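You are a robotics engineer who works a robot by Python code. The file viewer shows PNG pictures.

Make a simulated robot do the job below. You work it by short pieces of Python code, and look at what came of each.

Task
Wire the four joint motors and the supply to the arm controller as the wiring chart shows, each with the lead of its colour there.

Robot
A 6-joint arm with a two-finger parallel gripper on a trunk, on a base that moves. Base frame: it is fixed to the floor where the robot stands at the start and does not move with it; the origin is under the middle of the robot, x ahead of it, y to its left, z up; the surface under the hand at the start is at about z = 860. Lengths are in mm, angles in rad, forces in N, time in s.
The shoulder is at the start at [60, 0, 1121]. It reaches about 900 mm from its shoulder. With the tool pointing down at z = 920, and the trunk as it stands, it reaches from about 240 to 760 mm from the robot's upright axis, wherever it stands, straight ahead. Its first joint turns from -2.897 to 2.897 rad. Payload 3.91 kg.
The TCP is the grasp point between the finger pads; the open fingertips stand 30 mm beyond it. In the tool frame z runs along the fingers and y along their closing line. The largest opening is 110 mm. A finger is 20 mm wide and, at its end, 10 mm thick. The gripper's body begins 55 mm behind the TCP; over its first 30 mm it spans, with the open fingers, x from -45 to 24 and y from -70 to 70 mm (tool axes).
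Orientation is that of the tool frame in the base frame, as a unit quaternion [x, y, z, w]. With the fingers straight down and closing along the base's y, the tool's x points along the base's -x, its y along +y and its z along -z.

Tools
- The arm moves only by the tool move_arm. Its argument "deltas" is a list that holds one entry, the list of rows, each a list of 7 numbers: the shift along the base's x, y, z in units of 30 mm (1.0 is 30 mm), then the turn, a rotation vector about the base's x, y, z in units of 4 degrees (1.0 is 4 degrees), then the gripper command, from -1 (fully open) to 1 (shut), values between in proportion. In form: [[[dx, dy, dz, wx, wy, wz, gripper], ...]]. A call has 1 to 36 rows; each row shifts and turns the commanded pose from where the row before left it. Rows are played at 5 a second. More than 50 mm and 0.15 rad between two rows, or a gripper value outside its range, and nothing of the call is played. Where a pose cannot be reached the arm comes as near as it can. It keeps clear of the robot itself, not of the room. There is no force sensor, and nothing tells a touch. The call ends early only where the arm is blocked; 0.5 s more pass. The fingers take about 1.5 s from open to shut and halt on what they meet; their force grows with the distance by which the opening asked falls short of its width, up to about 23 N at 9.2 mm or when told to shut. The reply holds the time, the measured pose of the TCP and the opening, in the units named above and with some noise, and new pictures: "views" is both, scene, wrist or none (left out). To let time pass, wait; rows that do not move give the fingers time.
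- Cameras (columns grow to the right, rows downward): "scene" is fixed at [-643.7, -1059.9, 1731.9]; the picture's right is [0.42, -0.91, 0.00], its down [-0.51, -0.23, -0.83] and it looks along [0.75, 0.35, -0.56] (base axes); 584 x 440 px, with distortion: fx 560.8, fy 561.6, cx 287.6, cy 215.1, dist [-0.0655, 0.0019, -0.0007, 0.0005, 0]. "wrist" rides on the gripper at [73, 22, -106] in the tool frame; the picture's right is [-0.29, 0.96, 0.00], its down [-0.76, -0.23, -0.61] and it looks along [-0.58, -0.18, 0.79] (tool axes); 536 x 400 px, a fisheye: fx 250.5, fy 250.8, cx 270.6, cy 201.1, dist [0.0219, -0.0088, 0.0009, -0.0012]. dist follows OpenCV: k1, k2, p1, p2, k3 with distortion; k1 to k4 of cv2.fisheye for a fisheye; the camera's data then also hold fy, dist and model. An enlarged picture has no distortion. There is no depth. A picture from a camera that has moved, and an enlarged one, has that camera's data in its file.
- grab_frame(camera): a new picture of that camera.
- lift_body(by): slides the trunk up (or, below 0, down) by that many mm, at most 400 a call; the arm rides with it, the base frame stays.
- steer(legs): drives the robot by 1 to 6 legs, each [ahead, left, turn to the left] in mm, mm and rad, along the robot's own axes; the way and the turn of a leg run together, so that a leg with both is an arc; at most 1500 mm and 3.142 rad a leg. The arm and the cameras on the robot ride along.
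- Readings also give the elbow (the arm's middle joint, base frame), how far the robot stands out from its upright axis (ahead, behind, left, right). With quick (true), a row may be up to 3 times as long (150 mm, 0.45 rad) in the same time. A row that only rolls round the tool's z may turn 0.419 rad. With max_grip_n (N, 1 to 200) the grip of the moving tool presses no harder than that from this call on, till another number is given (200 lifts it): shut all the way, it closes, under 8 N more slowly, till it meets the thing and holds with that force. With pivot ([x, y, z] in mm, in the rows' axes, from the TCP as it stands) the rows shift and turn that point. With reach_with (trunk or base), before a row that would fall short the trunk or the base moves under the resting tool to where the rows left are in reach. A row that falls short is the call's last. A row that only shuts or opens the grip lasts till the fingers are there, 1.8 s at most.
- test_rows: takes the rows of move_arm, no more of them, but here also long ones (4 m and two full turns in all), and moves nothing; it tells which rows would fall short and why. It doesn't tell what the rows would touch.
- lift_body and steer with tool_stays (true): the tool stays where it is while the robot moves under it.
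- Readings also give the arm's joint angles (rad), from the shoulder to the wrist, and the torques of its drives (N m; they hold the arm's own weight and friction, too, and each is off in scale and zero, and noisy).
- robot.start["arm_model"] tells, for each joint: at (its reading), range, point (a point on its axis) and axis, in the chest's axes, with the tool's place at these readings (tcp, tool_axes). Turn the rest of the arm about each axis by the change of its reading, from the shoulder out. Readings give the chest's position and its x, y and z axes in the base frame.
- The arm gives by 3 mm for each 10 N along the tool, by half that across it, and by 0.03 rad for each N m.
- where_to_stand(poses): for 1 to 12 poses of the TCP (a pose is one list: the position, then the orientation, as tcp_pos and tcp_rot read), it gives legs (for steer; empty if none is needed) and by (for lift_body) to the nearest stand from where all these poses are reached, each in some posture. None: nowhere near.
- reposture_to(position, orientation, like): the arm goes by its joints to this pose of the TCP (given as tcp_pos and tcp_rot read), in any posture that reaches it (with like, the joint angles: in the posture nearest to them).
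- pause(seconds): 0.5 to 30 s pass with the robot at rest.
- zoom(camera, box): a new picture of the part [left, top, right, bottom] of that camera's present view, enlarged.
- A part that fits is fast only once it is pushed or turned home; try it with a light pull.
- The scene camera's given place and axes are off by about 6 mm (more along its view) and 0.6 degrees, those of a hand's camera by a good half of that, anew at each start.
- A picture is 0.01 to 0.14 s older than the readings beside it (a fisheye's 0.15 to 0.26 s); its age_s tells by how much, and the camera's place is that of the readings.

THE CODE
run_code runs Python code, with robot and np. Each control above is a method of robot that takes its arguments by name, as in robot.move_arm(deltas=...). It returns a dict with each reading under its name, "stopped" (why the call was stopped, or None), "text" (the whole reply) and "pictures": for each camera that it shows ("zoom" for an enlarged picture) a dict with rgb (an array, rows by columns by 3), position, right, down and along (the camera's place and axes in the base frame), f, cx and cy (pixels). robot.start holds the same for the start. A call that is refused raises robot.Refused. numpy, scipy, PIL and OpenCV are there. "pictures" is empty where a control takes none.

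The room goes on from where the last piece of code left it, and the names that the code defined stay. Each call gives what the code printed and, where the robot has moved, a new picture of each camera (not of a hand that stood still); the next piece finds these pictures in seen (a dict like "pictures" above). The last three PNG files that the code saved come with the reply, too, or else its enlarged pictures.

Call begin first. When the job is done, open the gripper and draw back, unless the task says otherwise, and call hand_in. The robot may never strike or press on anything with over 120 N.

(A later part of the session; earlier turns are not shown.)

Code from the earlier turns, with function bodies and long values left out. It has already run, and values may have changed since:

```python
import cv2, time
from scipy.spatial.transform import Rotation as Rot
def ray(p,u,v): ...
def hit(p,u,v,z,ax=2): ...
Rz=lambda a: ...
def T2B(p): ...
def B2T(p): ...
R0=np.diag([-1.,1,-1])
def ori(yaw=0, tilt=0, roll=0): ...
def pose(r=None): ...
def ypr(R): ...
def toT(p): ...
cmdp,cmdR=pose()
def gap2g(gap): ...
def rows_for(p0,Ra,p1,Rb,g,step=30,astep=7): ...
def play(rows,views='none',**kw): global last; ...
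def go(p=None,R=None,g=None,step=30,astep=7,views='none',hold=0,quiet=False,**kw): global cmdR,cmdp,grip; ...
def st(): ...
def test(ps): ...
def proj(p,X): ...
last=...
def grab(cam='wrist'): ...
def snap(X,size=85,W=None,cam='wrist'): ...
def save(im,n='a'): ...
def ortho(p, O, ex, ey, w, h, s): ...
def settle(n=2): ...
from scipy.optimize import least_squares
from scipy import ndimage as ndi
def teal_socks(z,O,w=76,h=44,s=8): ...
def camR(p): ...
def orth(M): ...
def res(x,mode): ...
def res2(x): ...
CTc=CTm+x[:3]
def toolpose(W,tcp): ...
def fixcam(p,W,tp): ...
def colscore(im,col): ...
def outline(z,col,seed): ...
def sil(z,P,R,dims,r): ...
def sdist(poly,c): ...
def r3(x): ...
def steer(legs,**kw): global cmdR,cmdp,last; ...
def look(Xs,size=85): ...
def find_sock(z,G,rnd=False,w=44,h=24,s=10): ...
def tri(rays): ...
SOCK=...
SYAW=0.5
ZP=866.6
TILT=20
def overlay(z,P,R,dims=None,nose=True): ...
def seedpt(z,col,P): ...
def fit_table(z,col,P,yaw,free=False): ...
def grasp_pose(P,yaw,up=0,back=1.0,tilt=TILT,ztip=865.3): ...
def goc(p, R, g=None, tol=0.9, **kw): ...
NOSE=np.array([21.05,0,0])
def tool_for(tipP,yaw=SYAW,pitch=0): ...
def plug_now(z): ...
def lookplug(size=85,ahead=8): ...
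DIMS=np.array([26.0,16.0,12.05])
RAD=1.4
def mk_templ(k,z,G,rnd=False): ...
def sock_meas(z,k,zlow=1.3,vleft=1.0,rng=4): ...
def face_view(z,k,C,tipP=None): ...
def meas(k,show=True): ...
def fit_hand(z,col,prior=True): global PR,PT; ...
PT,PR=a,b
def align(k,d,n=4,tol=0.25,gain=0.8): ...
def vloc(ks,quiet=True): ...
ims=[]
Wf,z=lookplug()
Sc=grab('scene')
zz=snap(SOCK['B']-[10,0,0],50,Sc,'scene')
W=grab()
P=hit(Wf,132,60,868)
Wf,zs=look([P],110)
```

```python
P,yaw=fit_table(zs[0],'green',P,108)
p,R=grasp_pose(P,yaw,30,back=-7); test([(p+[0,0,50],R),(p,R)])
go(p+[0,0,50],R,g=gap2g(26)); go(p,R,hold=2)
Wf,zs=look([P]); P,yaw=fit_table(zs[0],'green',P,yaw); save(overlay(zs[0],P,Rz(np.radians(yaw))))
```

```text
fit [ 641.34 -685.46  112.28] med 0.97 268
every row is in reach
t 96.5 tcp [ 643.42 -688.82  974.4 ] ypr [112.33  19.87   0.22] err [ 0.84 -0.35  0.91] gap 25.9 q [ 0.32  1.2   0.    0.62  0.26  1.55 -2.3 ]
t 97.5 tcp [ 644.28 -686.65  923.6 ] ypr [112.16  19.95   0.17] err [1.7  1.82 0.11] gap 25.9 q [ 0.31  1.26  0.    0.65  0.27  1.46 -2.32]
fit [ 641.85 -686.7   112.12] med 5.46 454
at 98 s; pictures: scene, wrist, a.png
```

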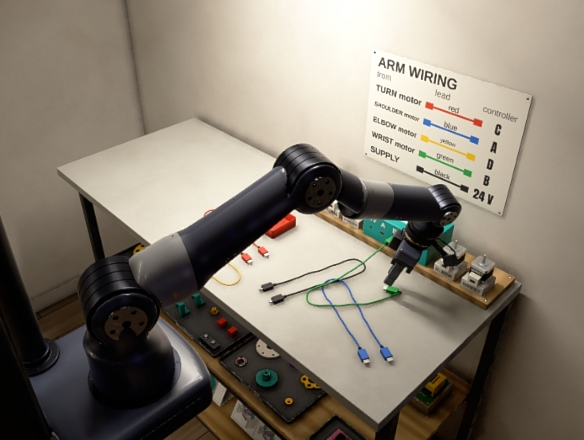

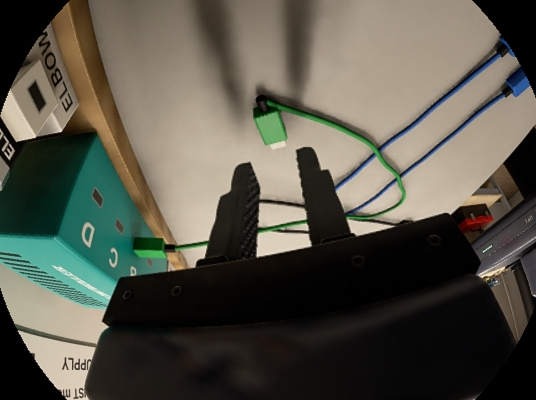

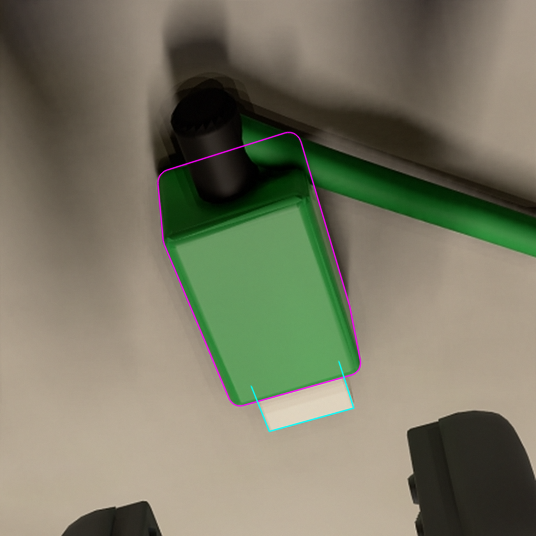

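```python
p,R=grasp_pose(P,yaw,8,back=-7); goc(p,R)
go(cmdp-[0,0,8],step=5,hold=1); go(g=1.0,hold=3)
off=cmdp-p+[0,0,8]
go(cmdp+[0,0,14],step=7)
P2=np.array([668,-735,ZP])
p,R=grasp_pose(P2,-10,14,back=-7); go(p,R,step=10,astep=6,hold=1)
Wf,zs=look([P2+[0,0,14]],110); save(zs[0],'b')
p,R=grasp_pose(P2,-10,0.8,back=-7); go(p,R,step=5,hold=1)
go(g=gap2g(32),hold=3)
go(*grasp_pose(P2,-10,25),step=8,hold=2)
Wf,zs=look([P2]); P,yaw=fit_table(zs[0],'green',P2,-10); save(overlay(zs[0],P,Rz(np.radians(yaw))))
```

```text
e0 [ 1.1   2.46 -0.3 ] e1 [ 0.64 -1.03  0.84]
t 99.7 tcp [ 643.71 -692.26  895.6 ] ypr [112.18  19.95   0.33] err [ 1.51 -0.57  1.87] gap 26.1 q [ 0.32  1.32  0.    0.63  0.26  1.43 -2.34]
t 101.1 tcp [ 643.3  -692.31  896.1 ] ypr [112.18  19.95   0.33] err [ 1.1  -0.62  2.37] gap 15.1 q [ 0.32  1.32  0.    0.63  0.26  1.43 -2.34]
t 101.9 tcp [ 642.98 -693.41  910.  ] ypr [112.18  19.95   0.33] err [ 0.78 -1.72  2.27] gap 15.1 q [ 0.33  1.3   0.    0.63  0.26  1.45 -2.33]
t 106.7 tcp [ 664.8 -735.2  906.8] ypr [-10.01  20.02  -0.06] err [ 0.01 -0.77 -0.69] gap 15.1 q [ 0.3   1.08  0.    1.09  0.07  0.62 -0.17]
t 107.5 tcp [ 665.86 -734.35  895.4 ] ypr [-10.01  20.02  -0.06] err [1.07 0.08 1.11] gap 15.1 q [ 0.3   1.11  0.    1.09  0.07  0.6  -0.18]
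t 108.9 tcp [ 666.75 -735.5   894.3 ] ypr [-10.01  20.02  -0.06] err [ 1.96 -1.07  0.01] gap 32.2 q [ 0.31  1.11  0.    1.09  0.07  0.6  -0.18]
t 110.2 tcp [ 659.19 -731.95  919.4 ] ypr [-10.01  20.02  -0.06] err [2.28 1.1  0.91] gap 32.2 q [ 0.31  1.05  0.    1.13  0.07  0.62 -0.17]
fit [ 669.47 -734.07   -9.16] med 0.47 247
at 110 s; pictures: scene, wrist, b.png, a.png
```

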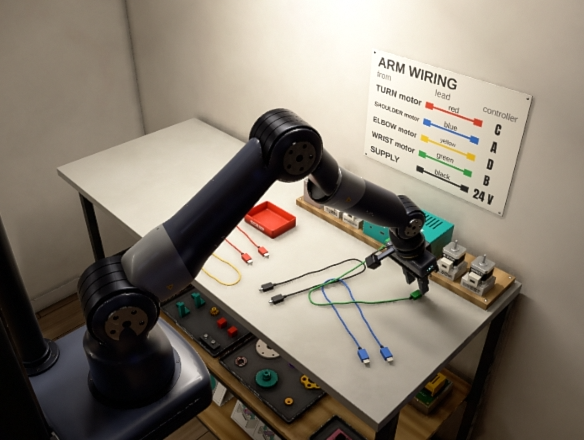

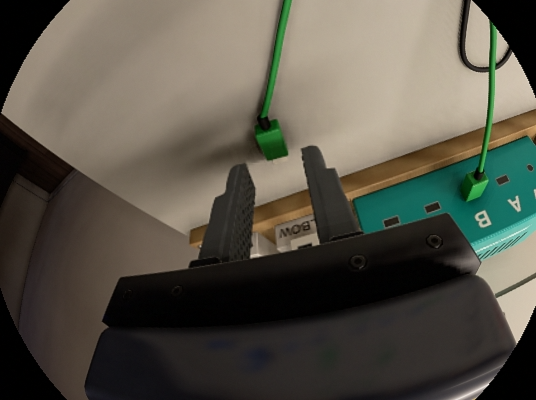

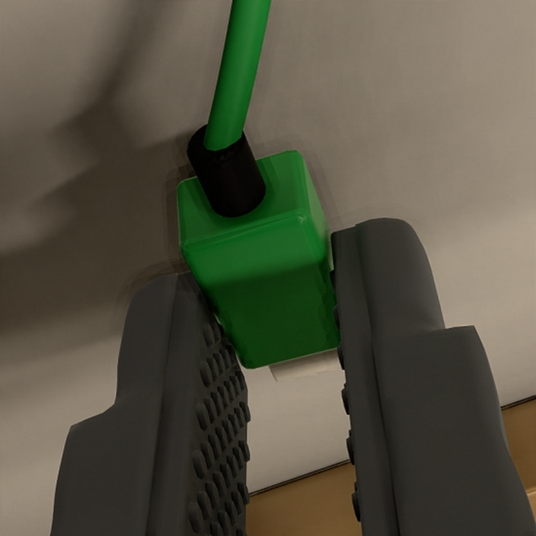

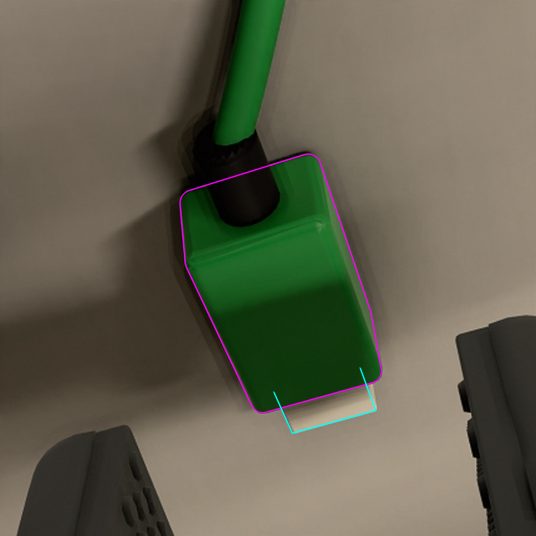

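```python
PT1,PR1=PT.copy(),PR.copy(); KS=0.983
print(PT1, Rot.from_matrix(ori(0,TILT)@PR1).as_rotvec(degrees=True))
def TIP(): return CTc+(PT+PR@NOSE-CTc)*KS
def tool_for(tipP,yaw=SYAW,pitch=0):
    Rp=Rz(np.radians(yaw))@Rot.from_rotvec([0,np.radians(pitch),0]).as_matrix(); R=Rp@PR.T
    return np.array(tipP,float)-R@TIP(),R
def pick(col,P,yaw,gap=30,back=1.0,tilt=TILT):
    global PT,PR
    p,R=grasp_pose(P,yaw,8,back=back,tilt=tilt); goc(p,R,g=gap2g(gap))
    go(cmdp-[0,0,8.2],step=5,hold=1)
    Wf,zs=look([P]); z=zs[0]; pt,Rt=z['tp']
    if col!='black': P,yaw=fit_table(z,col,P,yaw)
    PT=Rt.T@(P-pt); print('plug in tool',PT,'tip z',(pt+30*Rt[:,2])[2]); PT[1]=PT1[1]; PR=ori(0,tilt).T@ori(0,TILT)@PR1
    go(g=1.0,hold=3)
    go(cmdp+[0,0,15],step=8,quiet=True)
def fit_hand(z,col,upd=True,thr=90):
    global PT,PR
    pt,Rt=z['tp']; c,br=outline(z,col,seedpt(z,col,pt+Rt@PT))
    f0=z['rgb'].astype(float).max(2)
    poly=sil(z,pt+Rt@PT,Rt@PR,DIMS,RAD); cen=poly.mean(0); o=c+(c-cen)/np.linalg.norm(c-cen,axis=1,keepdims=True)*5
    br=ndi.map_coordinates(f0,[o[:,1],o[:,0]],order=1,mode='nearest'); c=c[(br>thr)&(np.abs(sdist(poly,c))<25)]
    def f(x):
        R=PR@Rot.from_rotvec(np.radians(x[3:6])).as_matrix()
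        return np.r_[sdist(sil(z,pt+Rt@(PT+PR@x[:3]),Rt@R,DIMS,RAD),c)*0.5]
    def g(x):
        r=f(x); return np.r_[np.sign(r)*np.sqrt(sc**2*np.log1p((r/sc)**2)),x[0]/3,x[1]/0.12,x[2]/0.4,x[3]/0.4,x[4]/1.0,x[5]/0.3]
    x=np.zeros(6)
    for sc in(4,1.5,0.7): x=least_squares(g,x).x
    print('hand fit',x,'n',len(c),'med',np.median(np.abs(f(x)*2)).round(2))
    a,b=PT+PR@x[:3],PR@Rot.from_rotvec(np.radians(x[3:6])).as_matrix()
    if upd: PT,PR=a,b
    i2=overlay(z,pt+Rt@a,Rt@b)
    for q in c.astype(int): i2[q[1],q[0]]=(255,255,0)
    return i2[::-1,::-1]
pick('green',P,yaw)
go(cmdp+[-5,0,35],step=15)
p,R=tool_for(SOCK['WRI']-[30,0,0]); go(p,R,step=15,hold=2)
Wf,z=lookplug(); i1=fit_hand(z,'green')
p,R=tool_for(SOCK['WRI']-[12,0,0]); go(p,R,step=8,hold=2)
Wf,z=lookplug(); i2=fit_hand(z,'green',False)
save(cv2.resize(np.hstack([i1,i2]),None,fx=1.5,fy=1.5,interpolation=cv2.INTER_CUBIC))
```

```text
[-2.73  0.32 29.71] [-0.97  1.01 -0.44]
e0 [2.02 1.31 2.26] e1 [-0.19 -0.67  0.5 ]
t 112.4 tcp [ 658.93 -733.99  892.6 ] ypr [-9.17 19.99 -0.1 ] err [ 2.2  -0.66  1.12] gap 30.2 q [ 0.31  1.1   0.    1.12  0.09  0.58 -0.2 ]
fit [ 669.72 -734.38   -9.39] med 0.32 149
plug in tool [-1.51  0.69 28.03] tip z 864.2349173947354
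t 113.8 tcp [ 659.19 -734.1   892.9 ] ypr [-9.02 19.84 -0.04] err [ 2.46 -0.77  1.42] gap 14.6 q [ 0.31  1.1   0.    1.12  0.08  0.58 -0.2 ]
t 115.7 tcp [ 653.47 -733.79  945.  ] ypr [-9.02 19.84 -0.04] err [ 1.74 -0.47  3.52] gap 14.6 q [ 0.31  0.99  0.    1.15  0.08  0.66 -0.19]
t 118.0 tcp [ 690.59 -824.28  939.6 ] ypr [ 1.07 21.11  1.16] err [ 0.62 -1.9   1.6 ] gap 14.6 q [ 0.46  1.18  0.    0.78  0.24  0.87 -0.59]
hand fit [-1.37  0.19 -0.57  0.18 -1.28  0.18] n 278 med 0.31
t 119.0 tcp [ 711.44 -822.33  938.8 ] ypr [ 0.79 19.77  0.85] err [1.59 0.12 0.07] gap 14.6 q [ 0.44  1.25  0.    0.64  0.2   0.96 -0.53]
hand fit [ 0.19  0.03 -0.16  0.09  0.05  0.17] n 186 med 0.28
at 119 s; pictures: scene, wrist, a.png
```

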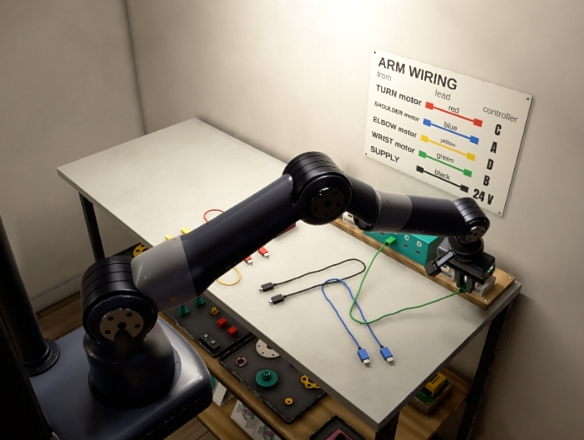

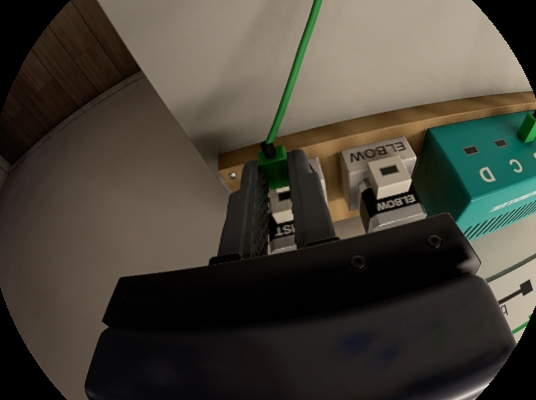

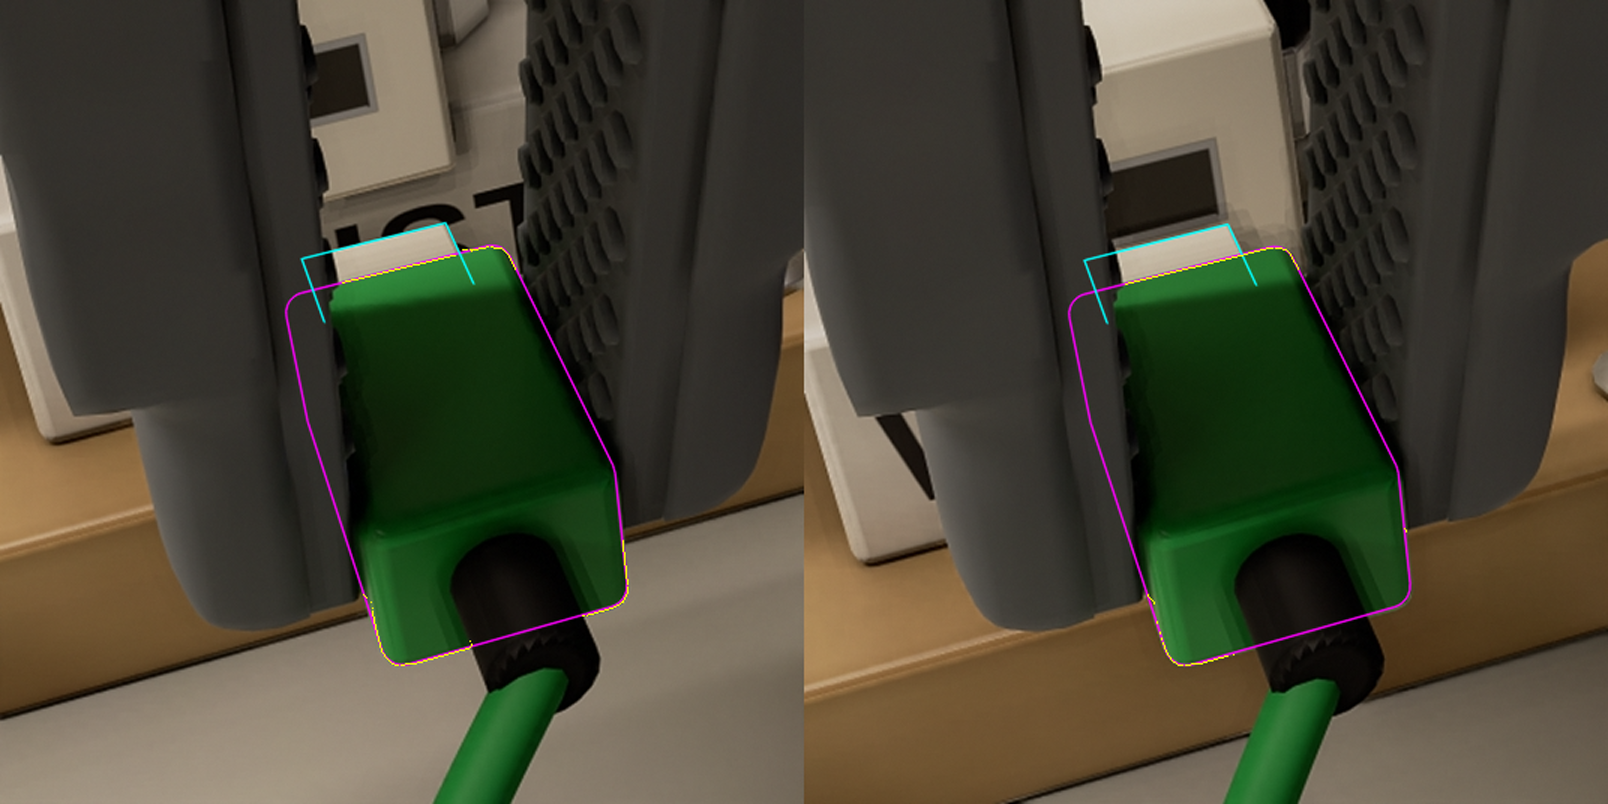

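```python
offs=[]
def meas(k):
    Wf,z=lookplug(); pt,Rt=z['tp']; Pp,Rp=plug_now(z); tip=pt+Rt@TIP()
    ctip=cmdp+cmdR@TIP(); offs.append(tip[0]-ctip[0]); d=SOCK[k][0]-(ctip[0]+np.mean(offs[-5:]))
    C,mx=sock_meas(z,k,zlow=float(np.clip(3.2-0.7*d,-5.5,1.6 if k not in('SUP','V24') else 0.8)))
    w=tip-z['position']; w/=w[0]; tq=tip+w*(SOCK[k][0]-tip[0])      # where the tip appears on the face
    er=C-tq; e=er+w*d; e[0]=d; e[1]-=d*np.tan(np.radians(SYAW))
    print('d %.2f'%d,'e',e[1:],'eray',er[1:],'ncc %.2f'%mx,'C',C[1:],'off %.1f'%offs[-1],'cmd',cmdp,'tq',np.array(last['joint torques'])[[0,1,3,5]])
    im=np.hstack([cv2.resize(overlay(z,Pp,Rp)[::-1,::-1],(480,480)),face_view(z,k,C,tq)])
    return e,er,w,im,mx
def nudge(dp,hold=2): go(cmdp+np.array(dp,float)+[0,dp[0]*0.009,0],step=3,hold=hold,quiet=True)
def approach(k):
    offs.clear()
    for dt in(8,5.5,3.5,2.2):
        e,er,w,im,mx=meas(k)
        if mx<0.5: print('poor match'); return im
        nudge([e[0]-dt,0.85*e[1],0.85*(e[2]+0.35)])
    for i in range(3):
        e,er,w,im,mx=meas(k)
        if mx<0.5: print('poor match'); return im
        if abs(e[1])<0.2 and abs(e[2]+0.35)<0.25: break
        nudge([0,0.8*e[1],0.8*(e[2]+0.35)])
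    else: e,er,w,im,mx=meas(k)
    return im
save(approach('WRI'))
```

```text
d 9.58 e [-0.05 -0.26] eray [1.14 6.69] ncc 0.97 C [-820.95  913.95] off 2.4 cmd [ 709.86 -822.45  938.73] tq [  0.56 -27.   -10.47  -0.23]
d 8.49 e [ 0.12 -0.09] eray [1.17 6.06] ncc 0.96 C [-820.65  914.6 ] off 1.4 cmd [ 711.44 -822.48  938.81] tq [  0.53 -27.18 -10.14  -0.21]
d 5.74 e [-1.2 -0.9] eray [-0.49  3.26] ncc 0.58 C [-820.85  913.9 ] off 1.2 cmd [ 714.42 -822.35  939.04] tq [  0.64 -27.07 -10.36  -0.21]
d 3.61 e [ 0.22 -1.17] eray [0.67 1.44] ncc 0.47 C [-821.85  913.95] off 1.2 cmd [ 716.66 -823.35  938.57] tq [  0.84 -27.29 -10.48  -0.24]
poor match
at 121 s; pictures: scene, wrist, a.png
```

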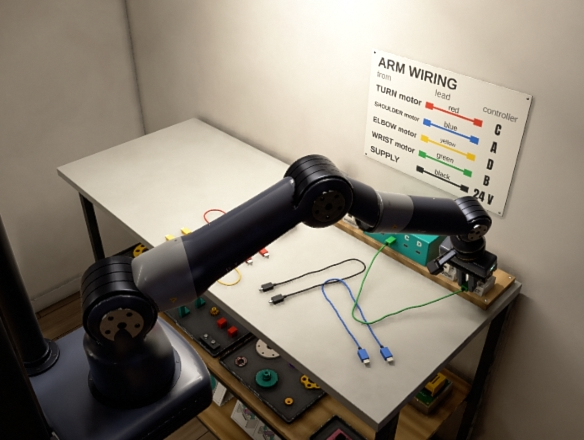

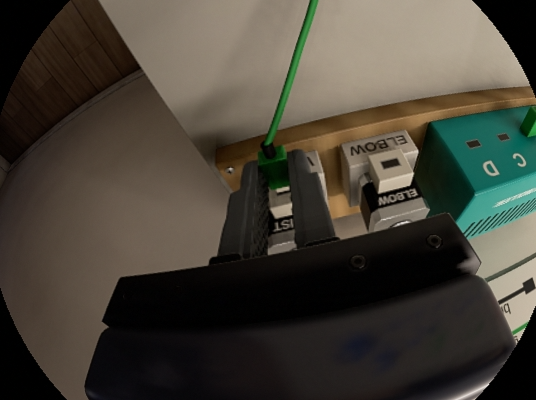

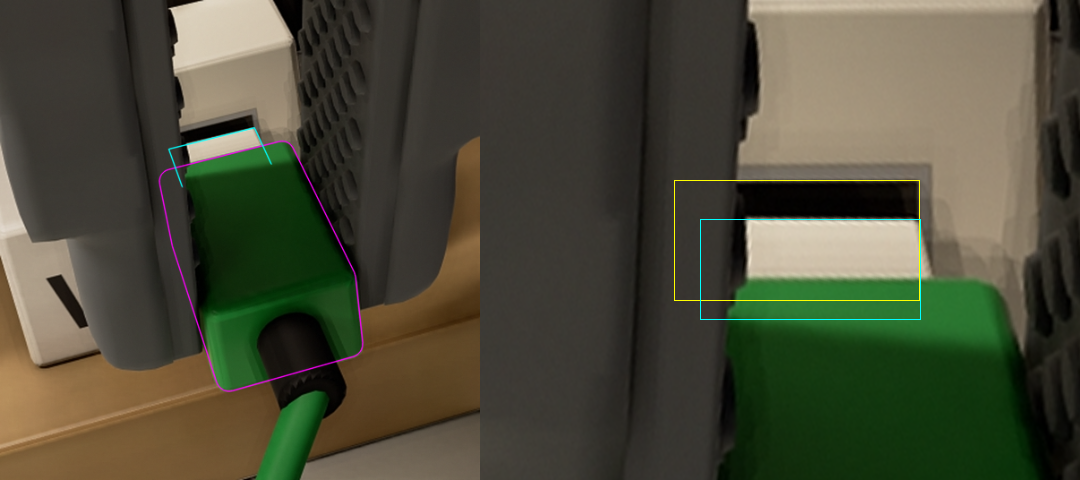

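```python
def meas(k):
    Wf,z=lookplug(); pt,Rt=z['tp']; Pp,Rp=plug_now(z); tip=pt+Rt@TIP()
    ctip=cmdp+cmdR@TIP(); offs.append(tip[0]-ctip[0]); d=SOCK[k][0]-(ctip[0]+np.mean(offs[-5:]))
    w=tip-z['position']; w/=w[0]; tq=tip+w*(SOCK[k][0]-tip[0])
    top=2.3 if k not in('SUP','V24') else 1.0
    C,mx=sock_meas(z,k,zlow=float(np.clip(4.5-(SOCK[k][2]-tq[2]),-5.5,top)))
    er=C-tq; e=er+w*d; e[0]=d; e[1]-=d*np.tan(np.radians(SYAW))
    print('d %.2f'%d,'e',e[1:],'eray',er[1:],'ncc %.2f'%mx,'C',C[1:],'off %.1f'%offs[-1],'cmd',cmdp,'tq',np.array(last['joint torques'])[[0,1,3,5]])
    im=np.hstack([cv2.resize(overlay(z,Pp,Rp)[::-1,::-1],(480,480)),face_view(z,k,C,tq)])
    return e,er,w,im,mx
def approach(k,ds=(8,5.5,3.5,2.2)):
    for dt in ds:
        e,er,w,im,mx=meas(k)
        if mx<0.45: print('poor match'); return im
        nudge([e[0]-dt,0.8*e[1],0.8*(e[2]+0.3)])
    for i in range(3):
        e,er,w,im,mx=meas(k)
        if mx<0.45: print('poor match'); return im
        if abs(e[1])<0.2 and abs(e[2]+0.3)<0.25: break
        nudge([0,0.8*e[1],0.8*(e[2]+0.3)])
    else: e,er,w,im,mx=meas(k)
    return im
i1=approach('WRI',(2.2,))
ims=[i1]
for i in range(2):
    nudge([1.6,0,-0.15]); e,er,w,im,mx=meas('WRI'); ims.append(im)
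save(np.vstack(ims))
```

```text
d 3.68 e [ 0.21 -1.26] eray [0.67 1.39] ncc 0.97 C [-821.85  913.9 ] off 1.2 cmd [ 716.66 -823.35  938.57] tq [  0.84 -27.29 -10.48  -0.24]
d 2.42 e [ 0.08 -0.21] eray [0.38 1.54] ncc 0.95 C [-821.7   913.95] off 1.3 cmd [ 718.14 -823.16  937.8 ] tq [  0.58 -27.15 -10.48  -0.2 ]
d 0.78 e [0.29 0.47] eray [0.39 1.03] ncc 0.79 C [-821.6  915.3] off 1.7 cmd [ 719.74 -823.15  937.65] tq [  0.62 -26.85 -10.27  -0.14]
d -0.58 e [0.56 0.92] eray [0.49 0.5 ] ncc 0.79 C [-822.3   915.25] off -0.0 cmd [ 721.34 -823.14  937.5 ] tq [ -0.21 -25.9  -10.76  -0.75]
at 123 s; pictures: scene, wrist, a.png
```

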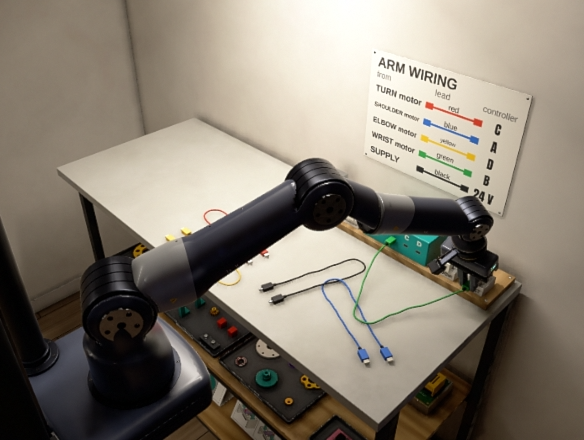

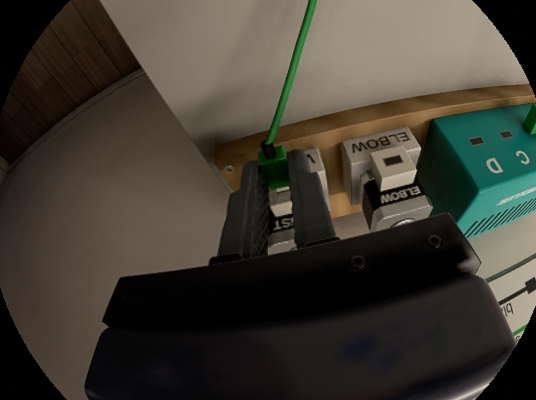

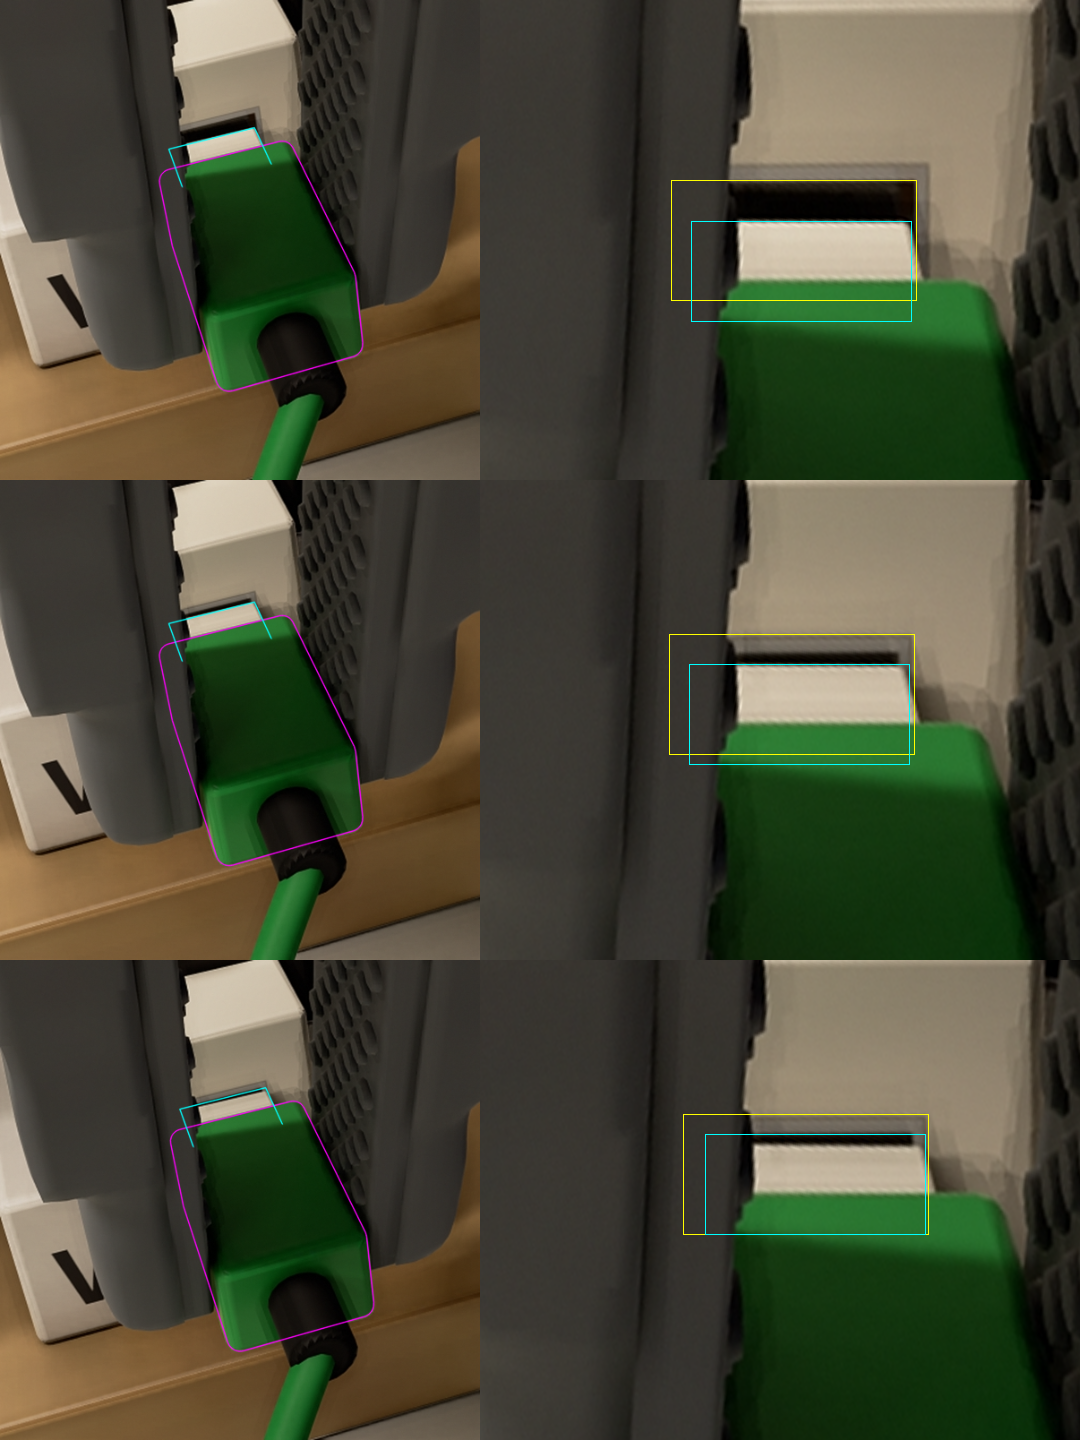

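```python
ims=[]
nudge([-0.3,1.1,0]); e,er,w,im,mx=meas('WRI'); ims.append(im)
nudge([1.5,0,0]); e,er,w,im,mx=meas('WRI'); ims.append(im)
save(np.vstack(ims))
```

```text
d -0.19 e [0.35 0.55] eray [0.33 0.41] ncc 0.79 C [-822.5   914.95] off 0.8 cmd [ 721.04 -822.04  937.5 ] tq [ -0.62 -25.05  -9.8   -0.17]
d -1.36 e [-0.06  1.09] eray [-0.23  0.1 ] ncc 0.79 C [-823.    915.05] off -0.4 cmd [ 722.54 -822.03  937.5 ] tq [ -0.97 -25.87 -11.3   -0.57]
at 125 s; pictures: scene, wrist, a.png
```

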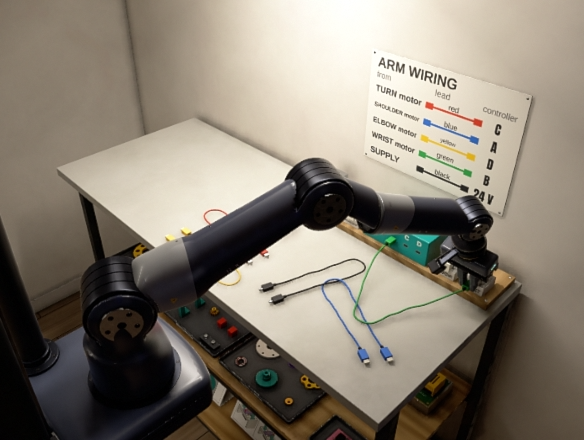

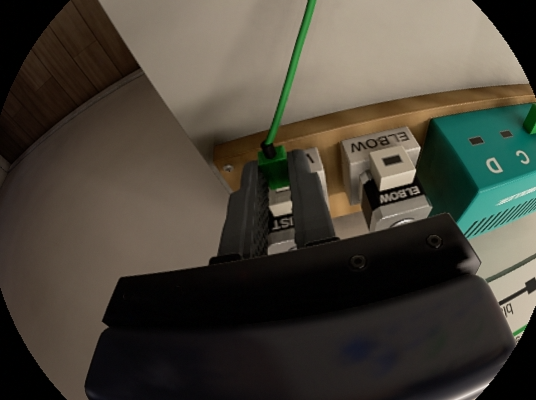

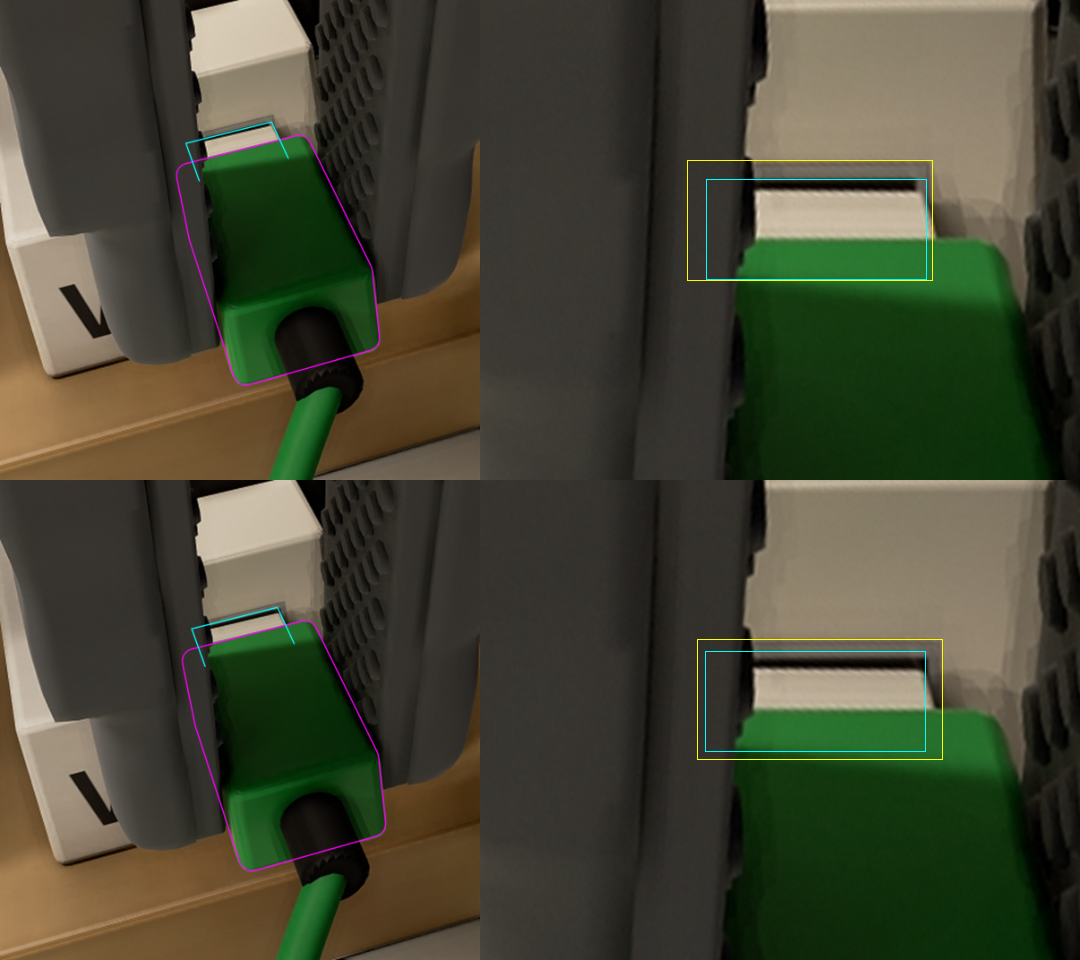

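```python
def tipnow():
    W=grab(); pt,Rt=toolpose(W,pose()); return pt+Rt@TIP(),Rt
def push(k,n=9,lim=-3.9,st=2.0):
    ims=[]
    for i in range(n):
        nudge([st,0,0]); Wf,z=lookplug(); pt,Rt=z['tp']; tip=pt+Rt@TIP(); tq=np.array(last['joint torques'])[[0,1,3,5]]
        print('cmd tip depth %.1f'%((cmdp+cmdR@TIP())[0]-SOCK[k][0]),'tip-sock',tip-SOCK[k],'tq',tq)
        ims.append(ortho(z,tip+[SOCK[k][0]-tip[0],0,0],[0,-1,0],[0,0,-1],20,36,10)[0])
        if tq[3]<lim: break
    return np.hstack(ims),z
nudge([0,0.5,0],1)
im,z=push('WRI'); save(im); save(overlay(z,*plug_now(z))[::-1,::-1],'b')
```

```text
cmd tip depth 2.7 tip-sock [0.59 0.44 0.12] tq [ -2.66 -26.3  -11.53  -1.06]
cmd tip depth 4.7 tip-sock [ 2.27 -0.68  0.11] tq [ -3.73 -26.76 -12.35  -1.3 ]
cmd tip depth 6.7 tip-sock [3.97 0.94 0.62] tq [ -4.07 -27.47 -14.5   -1.97]
cmd tip depth 8.7 tip-sock [5.82 0.03 0.14] tq [ -4.26 -26.06 -12.03  -1.24]
cmd tip depth 10.7 tip-sock [7.08 0.05 0.7 ] tq [ -3.84 -25.22 -13.44  -1.69]
cmd tip depth 12.7 tip-sock [ 7.53 -0.01  0.73] tq [ -3.9  -26.93 -16.17  -2.71]
cmd tip depth 14.7 tip-sock [ 7.2  -0.34  0.66] tq [ -4.8  -28.35 -18.13  -3.41]
cmd tip depth 16.7 tip-sock [7.44 0.65 0.74] tq [ -6.81 -29.52 -19.13  -4.22]
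at 131 s; pictures: scene, wrist, a.png, b.png
```

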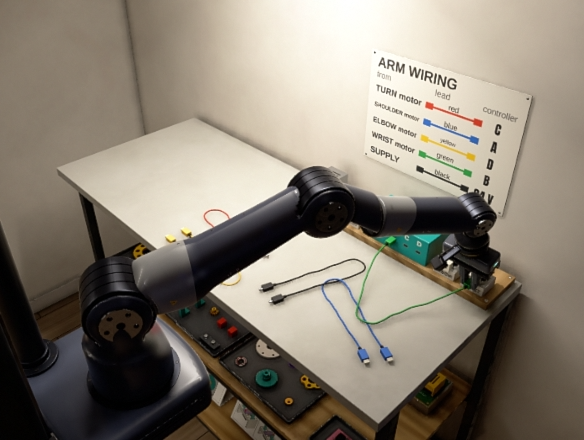

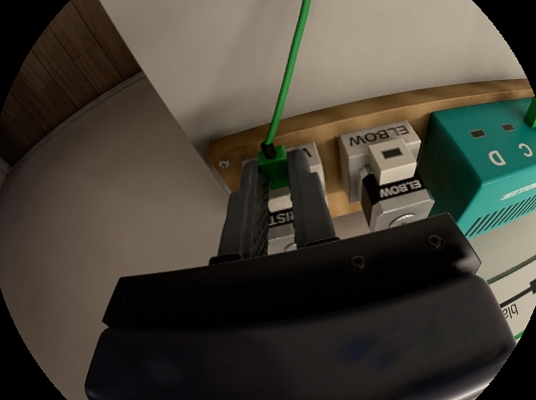

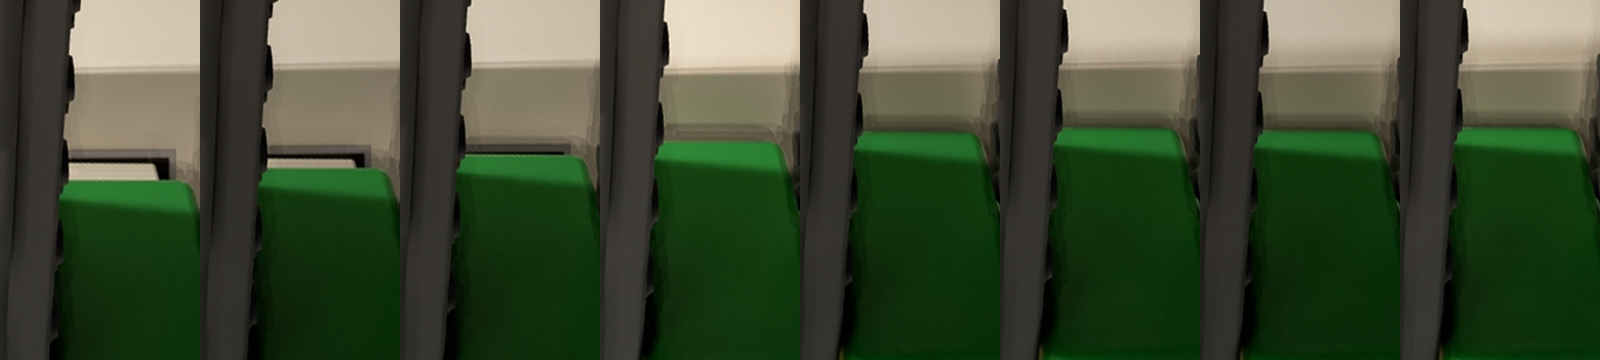

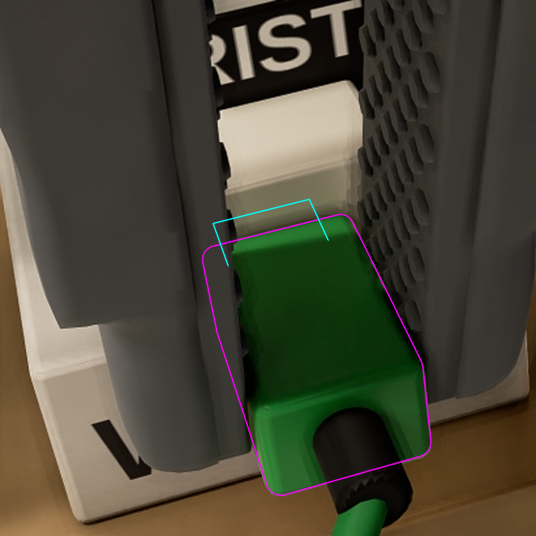

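```python
def finish(k,gap=27,pull=2.5):
    ims=[]
    def shot(tag):
        Wf,z=lookplug(); pt,Rt=z['tp']; tip=pt+Rt@TIP(); tq=np.array(last['joint torques'])[[0,1,3,5]]
        print(tag,'cmd depth %.1f'%((cmdp+cmdR@TIP())[0]-SOCK[k][0]),'tip-sock',tip-SOCK[k],'tq',tq)
        ims.append(ortho(z,tip+[SOCK[k][0]-tip[0],0,0],[0,-1,0],[0,0,-1],20,50,10)[0]); return tq
    tq=shot('home')
    nudge([-max(0,(-0.3-tq[3]))*1.9,0,0]); tq=shot('eased')
    nudge([-(-0.3-tq[3])*2.2-pull,0,0]); tq=shot('pull')
    nudge([pull+0.3,0,0]); shot('neutral')
    go(g=gap2g(gap),hold=4,quiet=True)
    go(cmdp+[-6,0,24],step=6,quiet=True); go(cmdp+[-14,0,20],step=10,hold=2)
    Wf,zs=look([SOCK[k]-[10,0,0]],100)
    return np.hstack(ims+[cv2.resize(zs[0]['rgb'][::-1,::-1],(500,500))])
save(finish('WRI'))
go([600,-740,1040],ori(0,10),g=gap2g(110),hold=2)
```

```text
home cmd depth 16.7 tip-sock [7.44 0.65 0.74] tq [ -6.81 -29.52 -19.13  -4.22]
eased cmd depth 9.2 tip-sock [7.17 0.4  0.62] tq [ -4.71 -26.2  -13.69  -1.43]
pull cmd depth 4.3 tip-sock [ 7.85 -0.12  0.59] tq [ -0.85 -26.32  -8.59   0.38]
neutral cmd depth 7.1 tip-sock [ 7.01 -0.06  0.94] tq [ -2.23 -26.07 -10.84  -0.21]
t 137.4 tcp [ 710.78 -820.66  980.9 ] ypr [ 0.65 19.8   0.64] err [ 1.87  0.81 -0.6 ] gap 26.9 q [ 0.44  1.19  0.    0.63  0.18  1.02 -0.51]
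t 138.9 tcp [ 600.95 -739.75 1041.9 ] ypr [-0.04 10.04  0.06] err [0.95 0.25 1.9 ] gap 109.8 q [ 0.35  0.8   0.    1.14  0.07  1.03 -0.37]
at 139 s; pictures: scene, wrist, a.png
```

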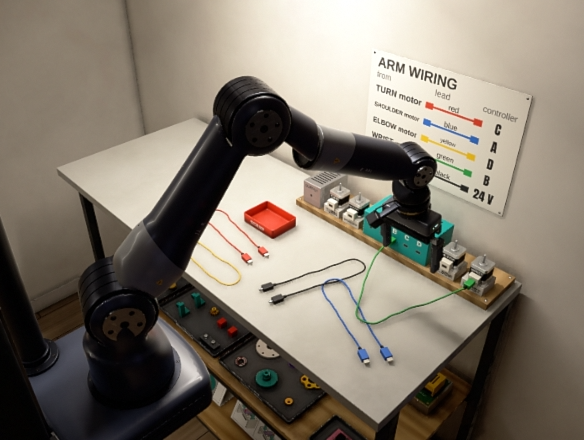

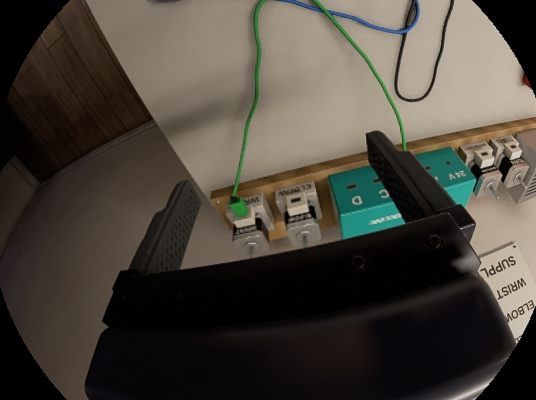

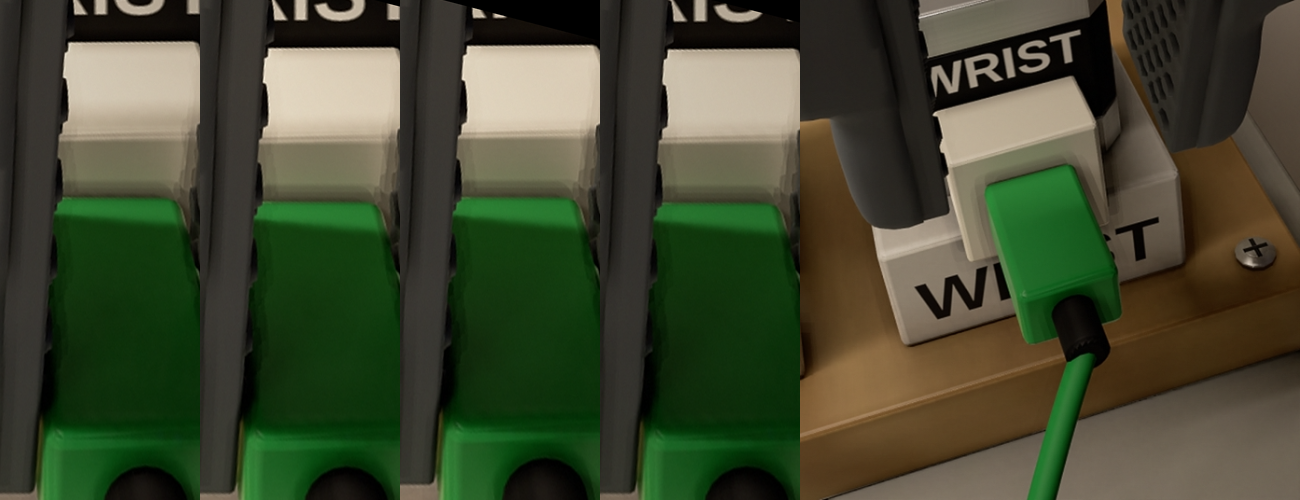

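```python
def topview(Wf,c=(560,-600),w=640,h=460,s=2.0,z=863):
    im,X=ortho(Wf,[c[0],c[1],z],[0,-1,0],[-1,0,0],w,h,s)
    for u in range(int(np.ceil((c[0]-h/2)/100))*100,int(c[0]+h/2),100):
        y=int((c[0]+h/2-u)*s); cv2.line(im,(0,y),(12,y),(255,0,255),1); cv2.putText(im,str(u),(14,y+4),0,0.45,(255,0,255),1)
    for v in range(int(np.ceil((c[1]-w/2)/100))*100,int(c[1]+w/2),100):
        x=int((c[1]+w/2-v)*s); cv2.line(im,(x,im.shape[0]-12),(x,im.shape[0]),(255,0,255),1); cv2.putText(im,str(v),(x-18,im.shape[0]-16),0,0.45,(255,0,255),1)
    return im
go([570,-660,1090],ori(0,-10),hold=2)
Wf,zs=look([[520,-720,863],[560,-580,863]],110)
save(topview(Wf)); save(np.hstack([z['rgb'][::-1,::-1] for z in zs]),'b')
```

```text
t 140.2 tcp [ 573.64 -661.18 1092.8 ] ypr [ -0.04 -10.04  -0.06] err [ 3.64 -1.18  2.8 ] gap 109.8 q [ 0.19  0.8   0.    0.98 -0.03  1.53 -0.18]
at 140 s; pictures: scene, wrist, a.png, b.png
```

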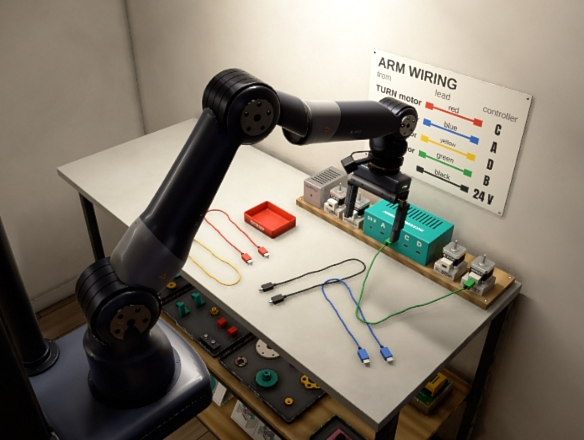

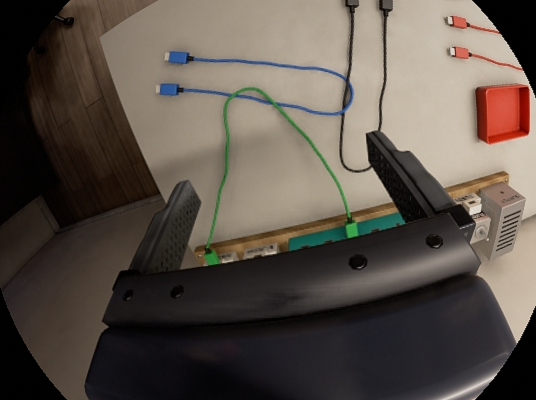

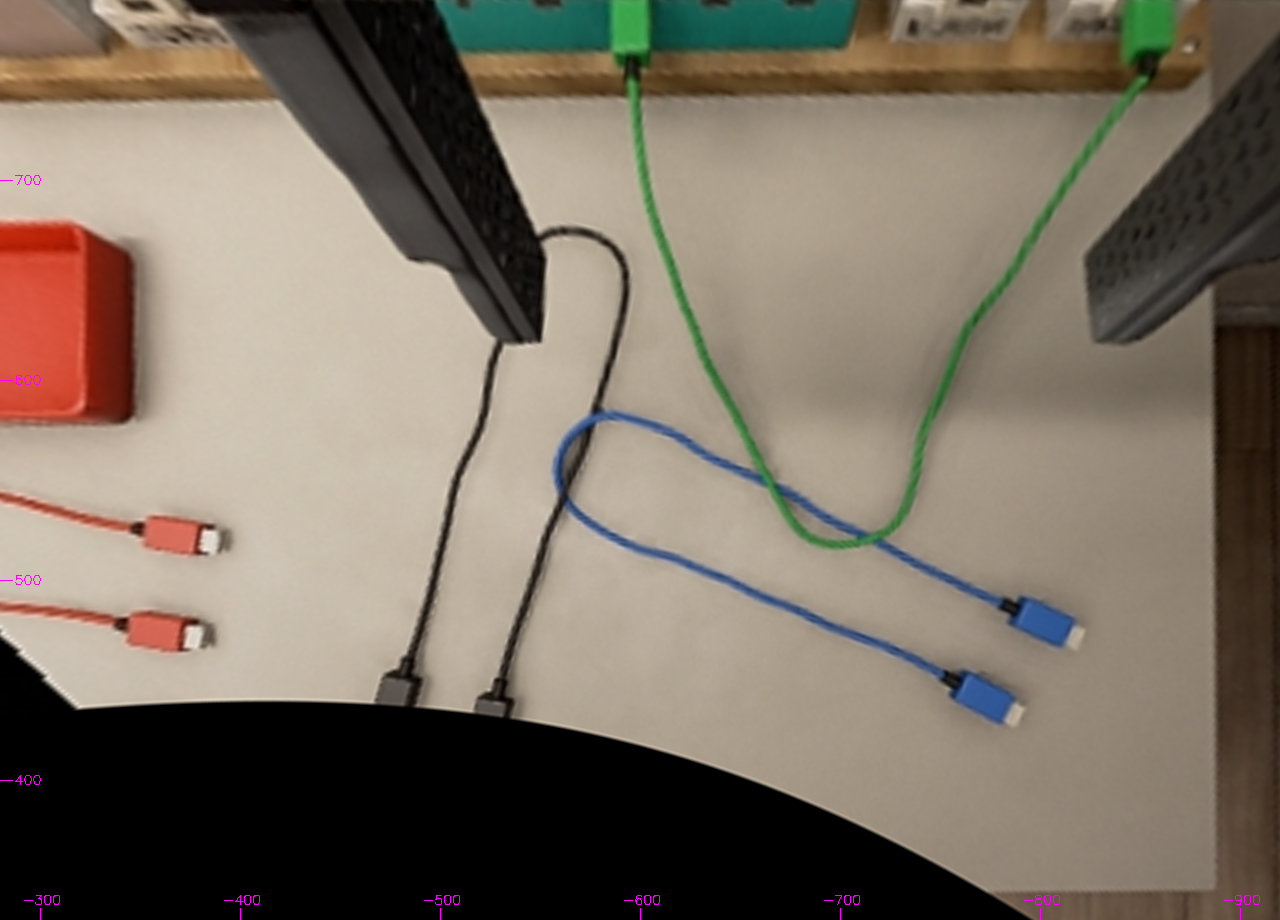

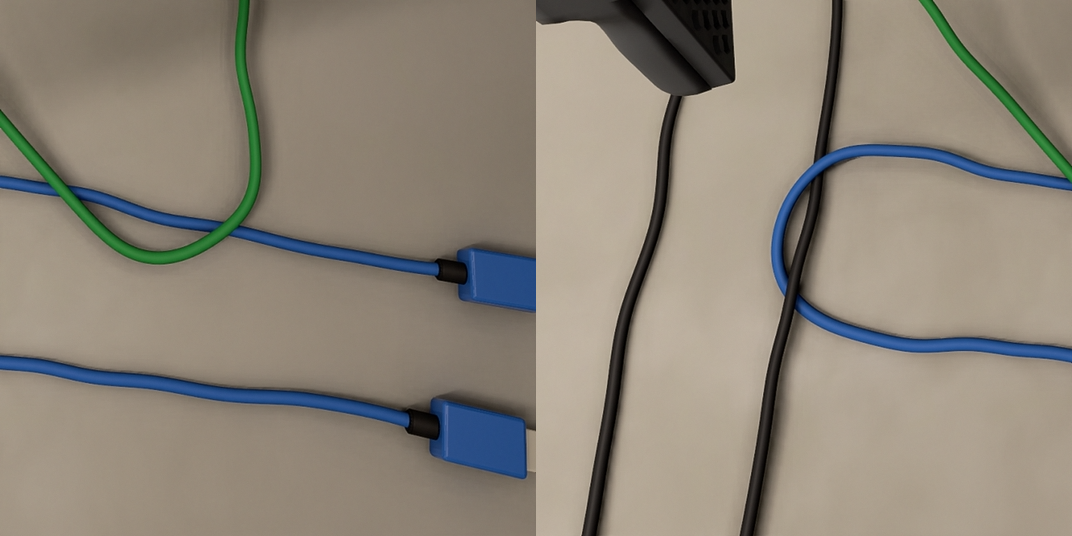

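```python
def hover(col,P,yaw,gap=32,up=25,tilt=TILT):
    P=np.array([P[0],P[1],ZP])
    p,R=grasp_pose(P,yaw,up,tilt=tilt)
    y0=ypr(cmdR)[0]
    top=max(cmdp[2],p[2]+70)
    n=int(np.ceil(abs(yaw-y0)/60)) or 1; pa=cmdp.copy(); t0=ypr(cmdR)[1]
    for i in range(1,n+1):
        s=i/n; q=pa*(1-s)+s*np.r_[p[:2],p[2]+70]
        if not go(q,ori(y0+s*(yaw-y0),t0+s*(tilt-t0)),g=gap2g(gap),quiet=True): return
    go(p,R,hold=2)
    Wf,zs=look([P]); z=zs[0]
    if col=='black': return z
    P,yaw=fit_table(z,col,P,yaw); save(overlay(z,P,Rz(np.radians(yaw)))[::-1,::-1])
    return P,yaw
P,yaw=hover('blue',[479,-801],-113)
```

```text
t 145.8 tcp [ 485.03 -792.48  919.7 ] ypr [-112.77   19.8     0.18] err [ 1.63 -1.85  1.21] gap 32.8 q [ 0.37  0.9   0.    1.44 -0.46  0.87  1.93]
fit [ 478.34 -799.16 -115.16] med 0.26 162
at 146 s; pictures: scene, wrist, a.png
```

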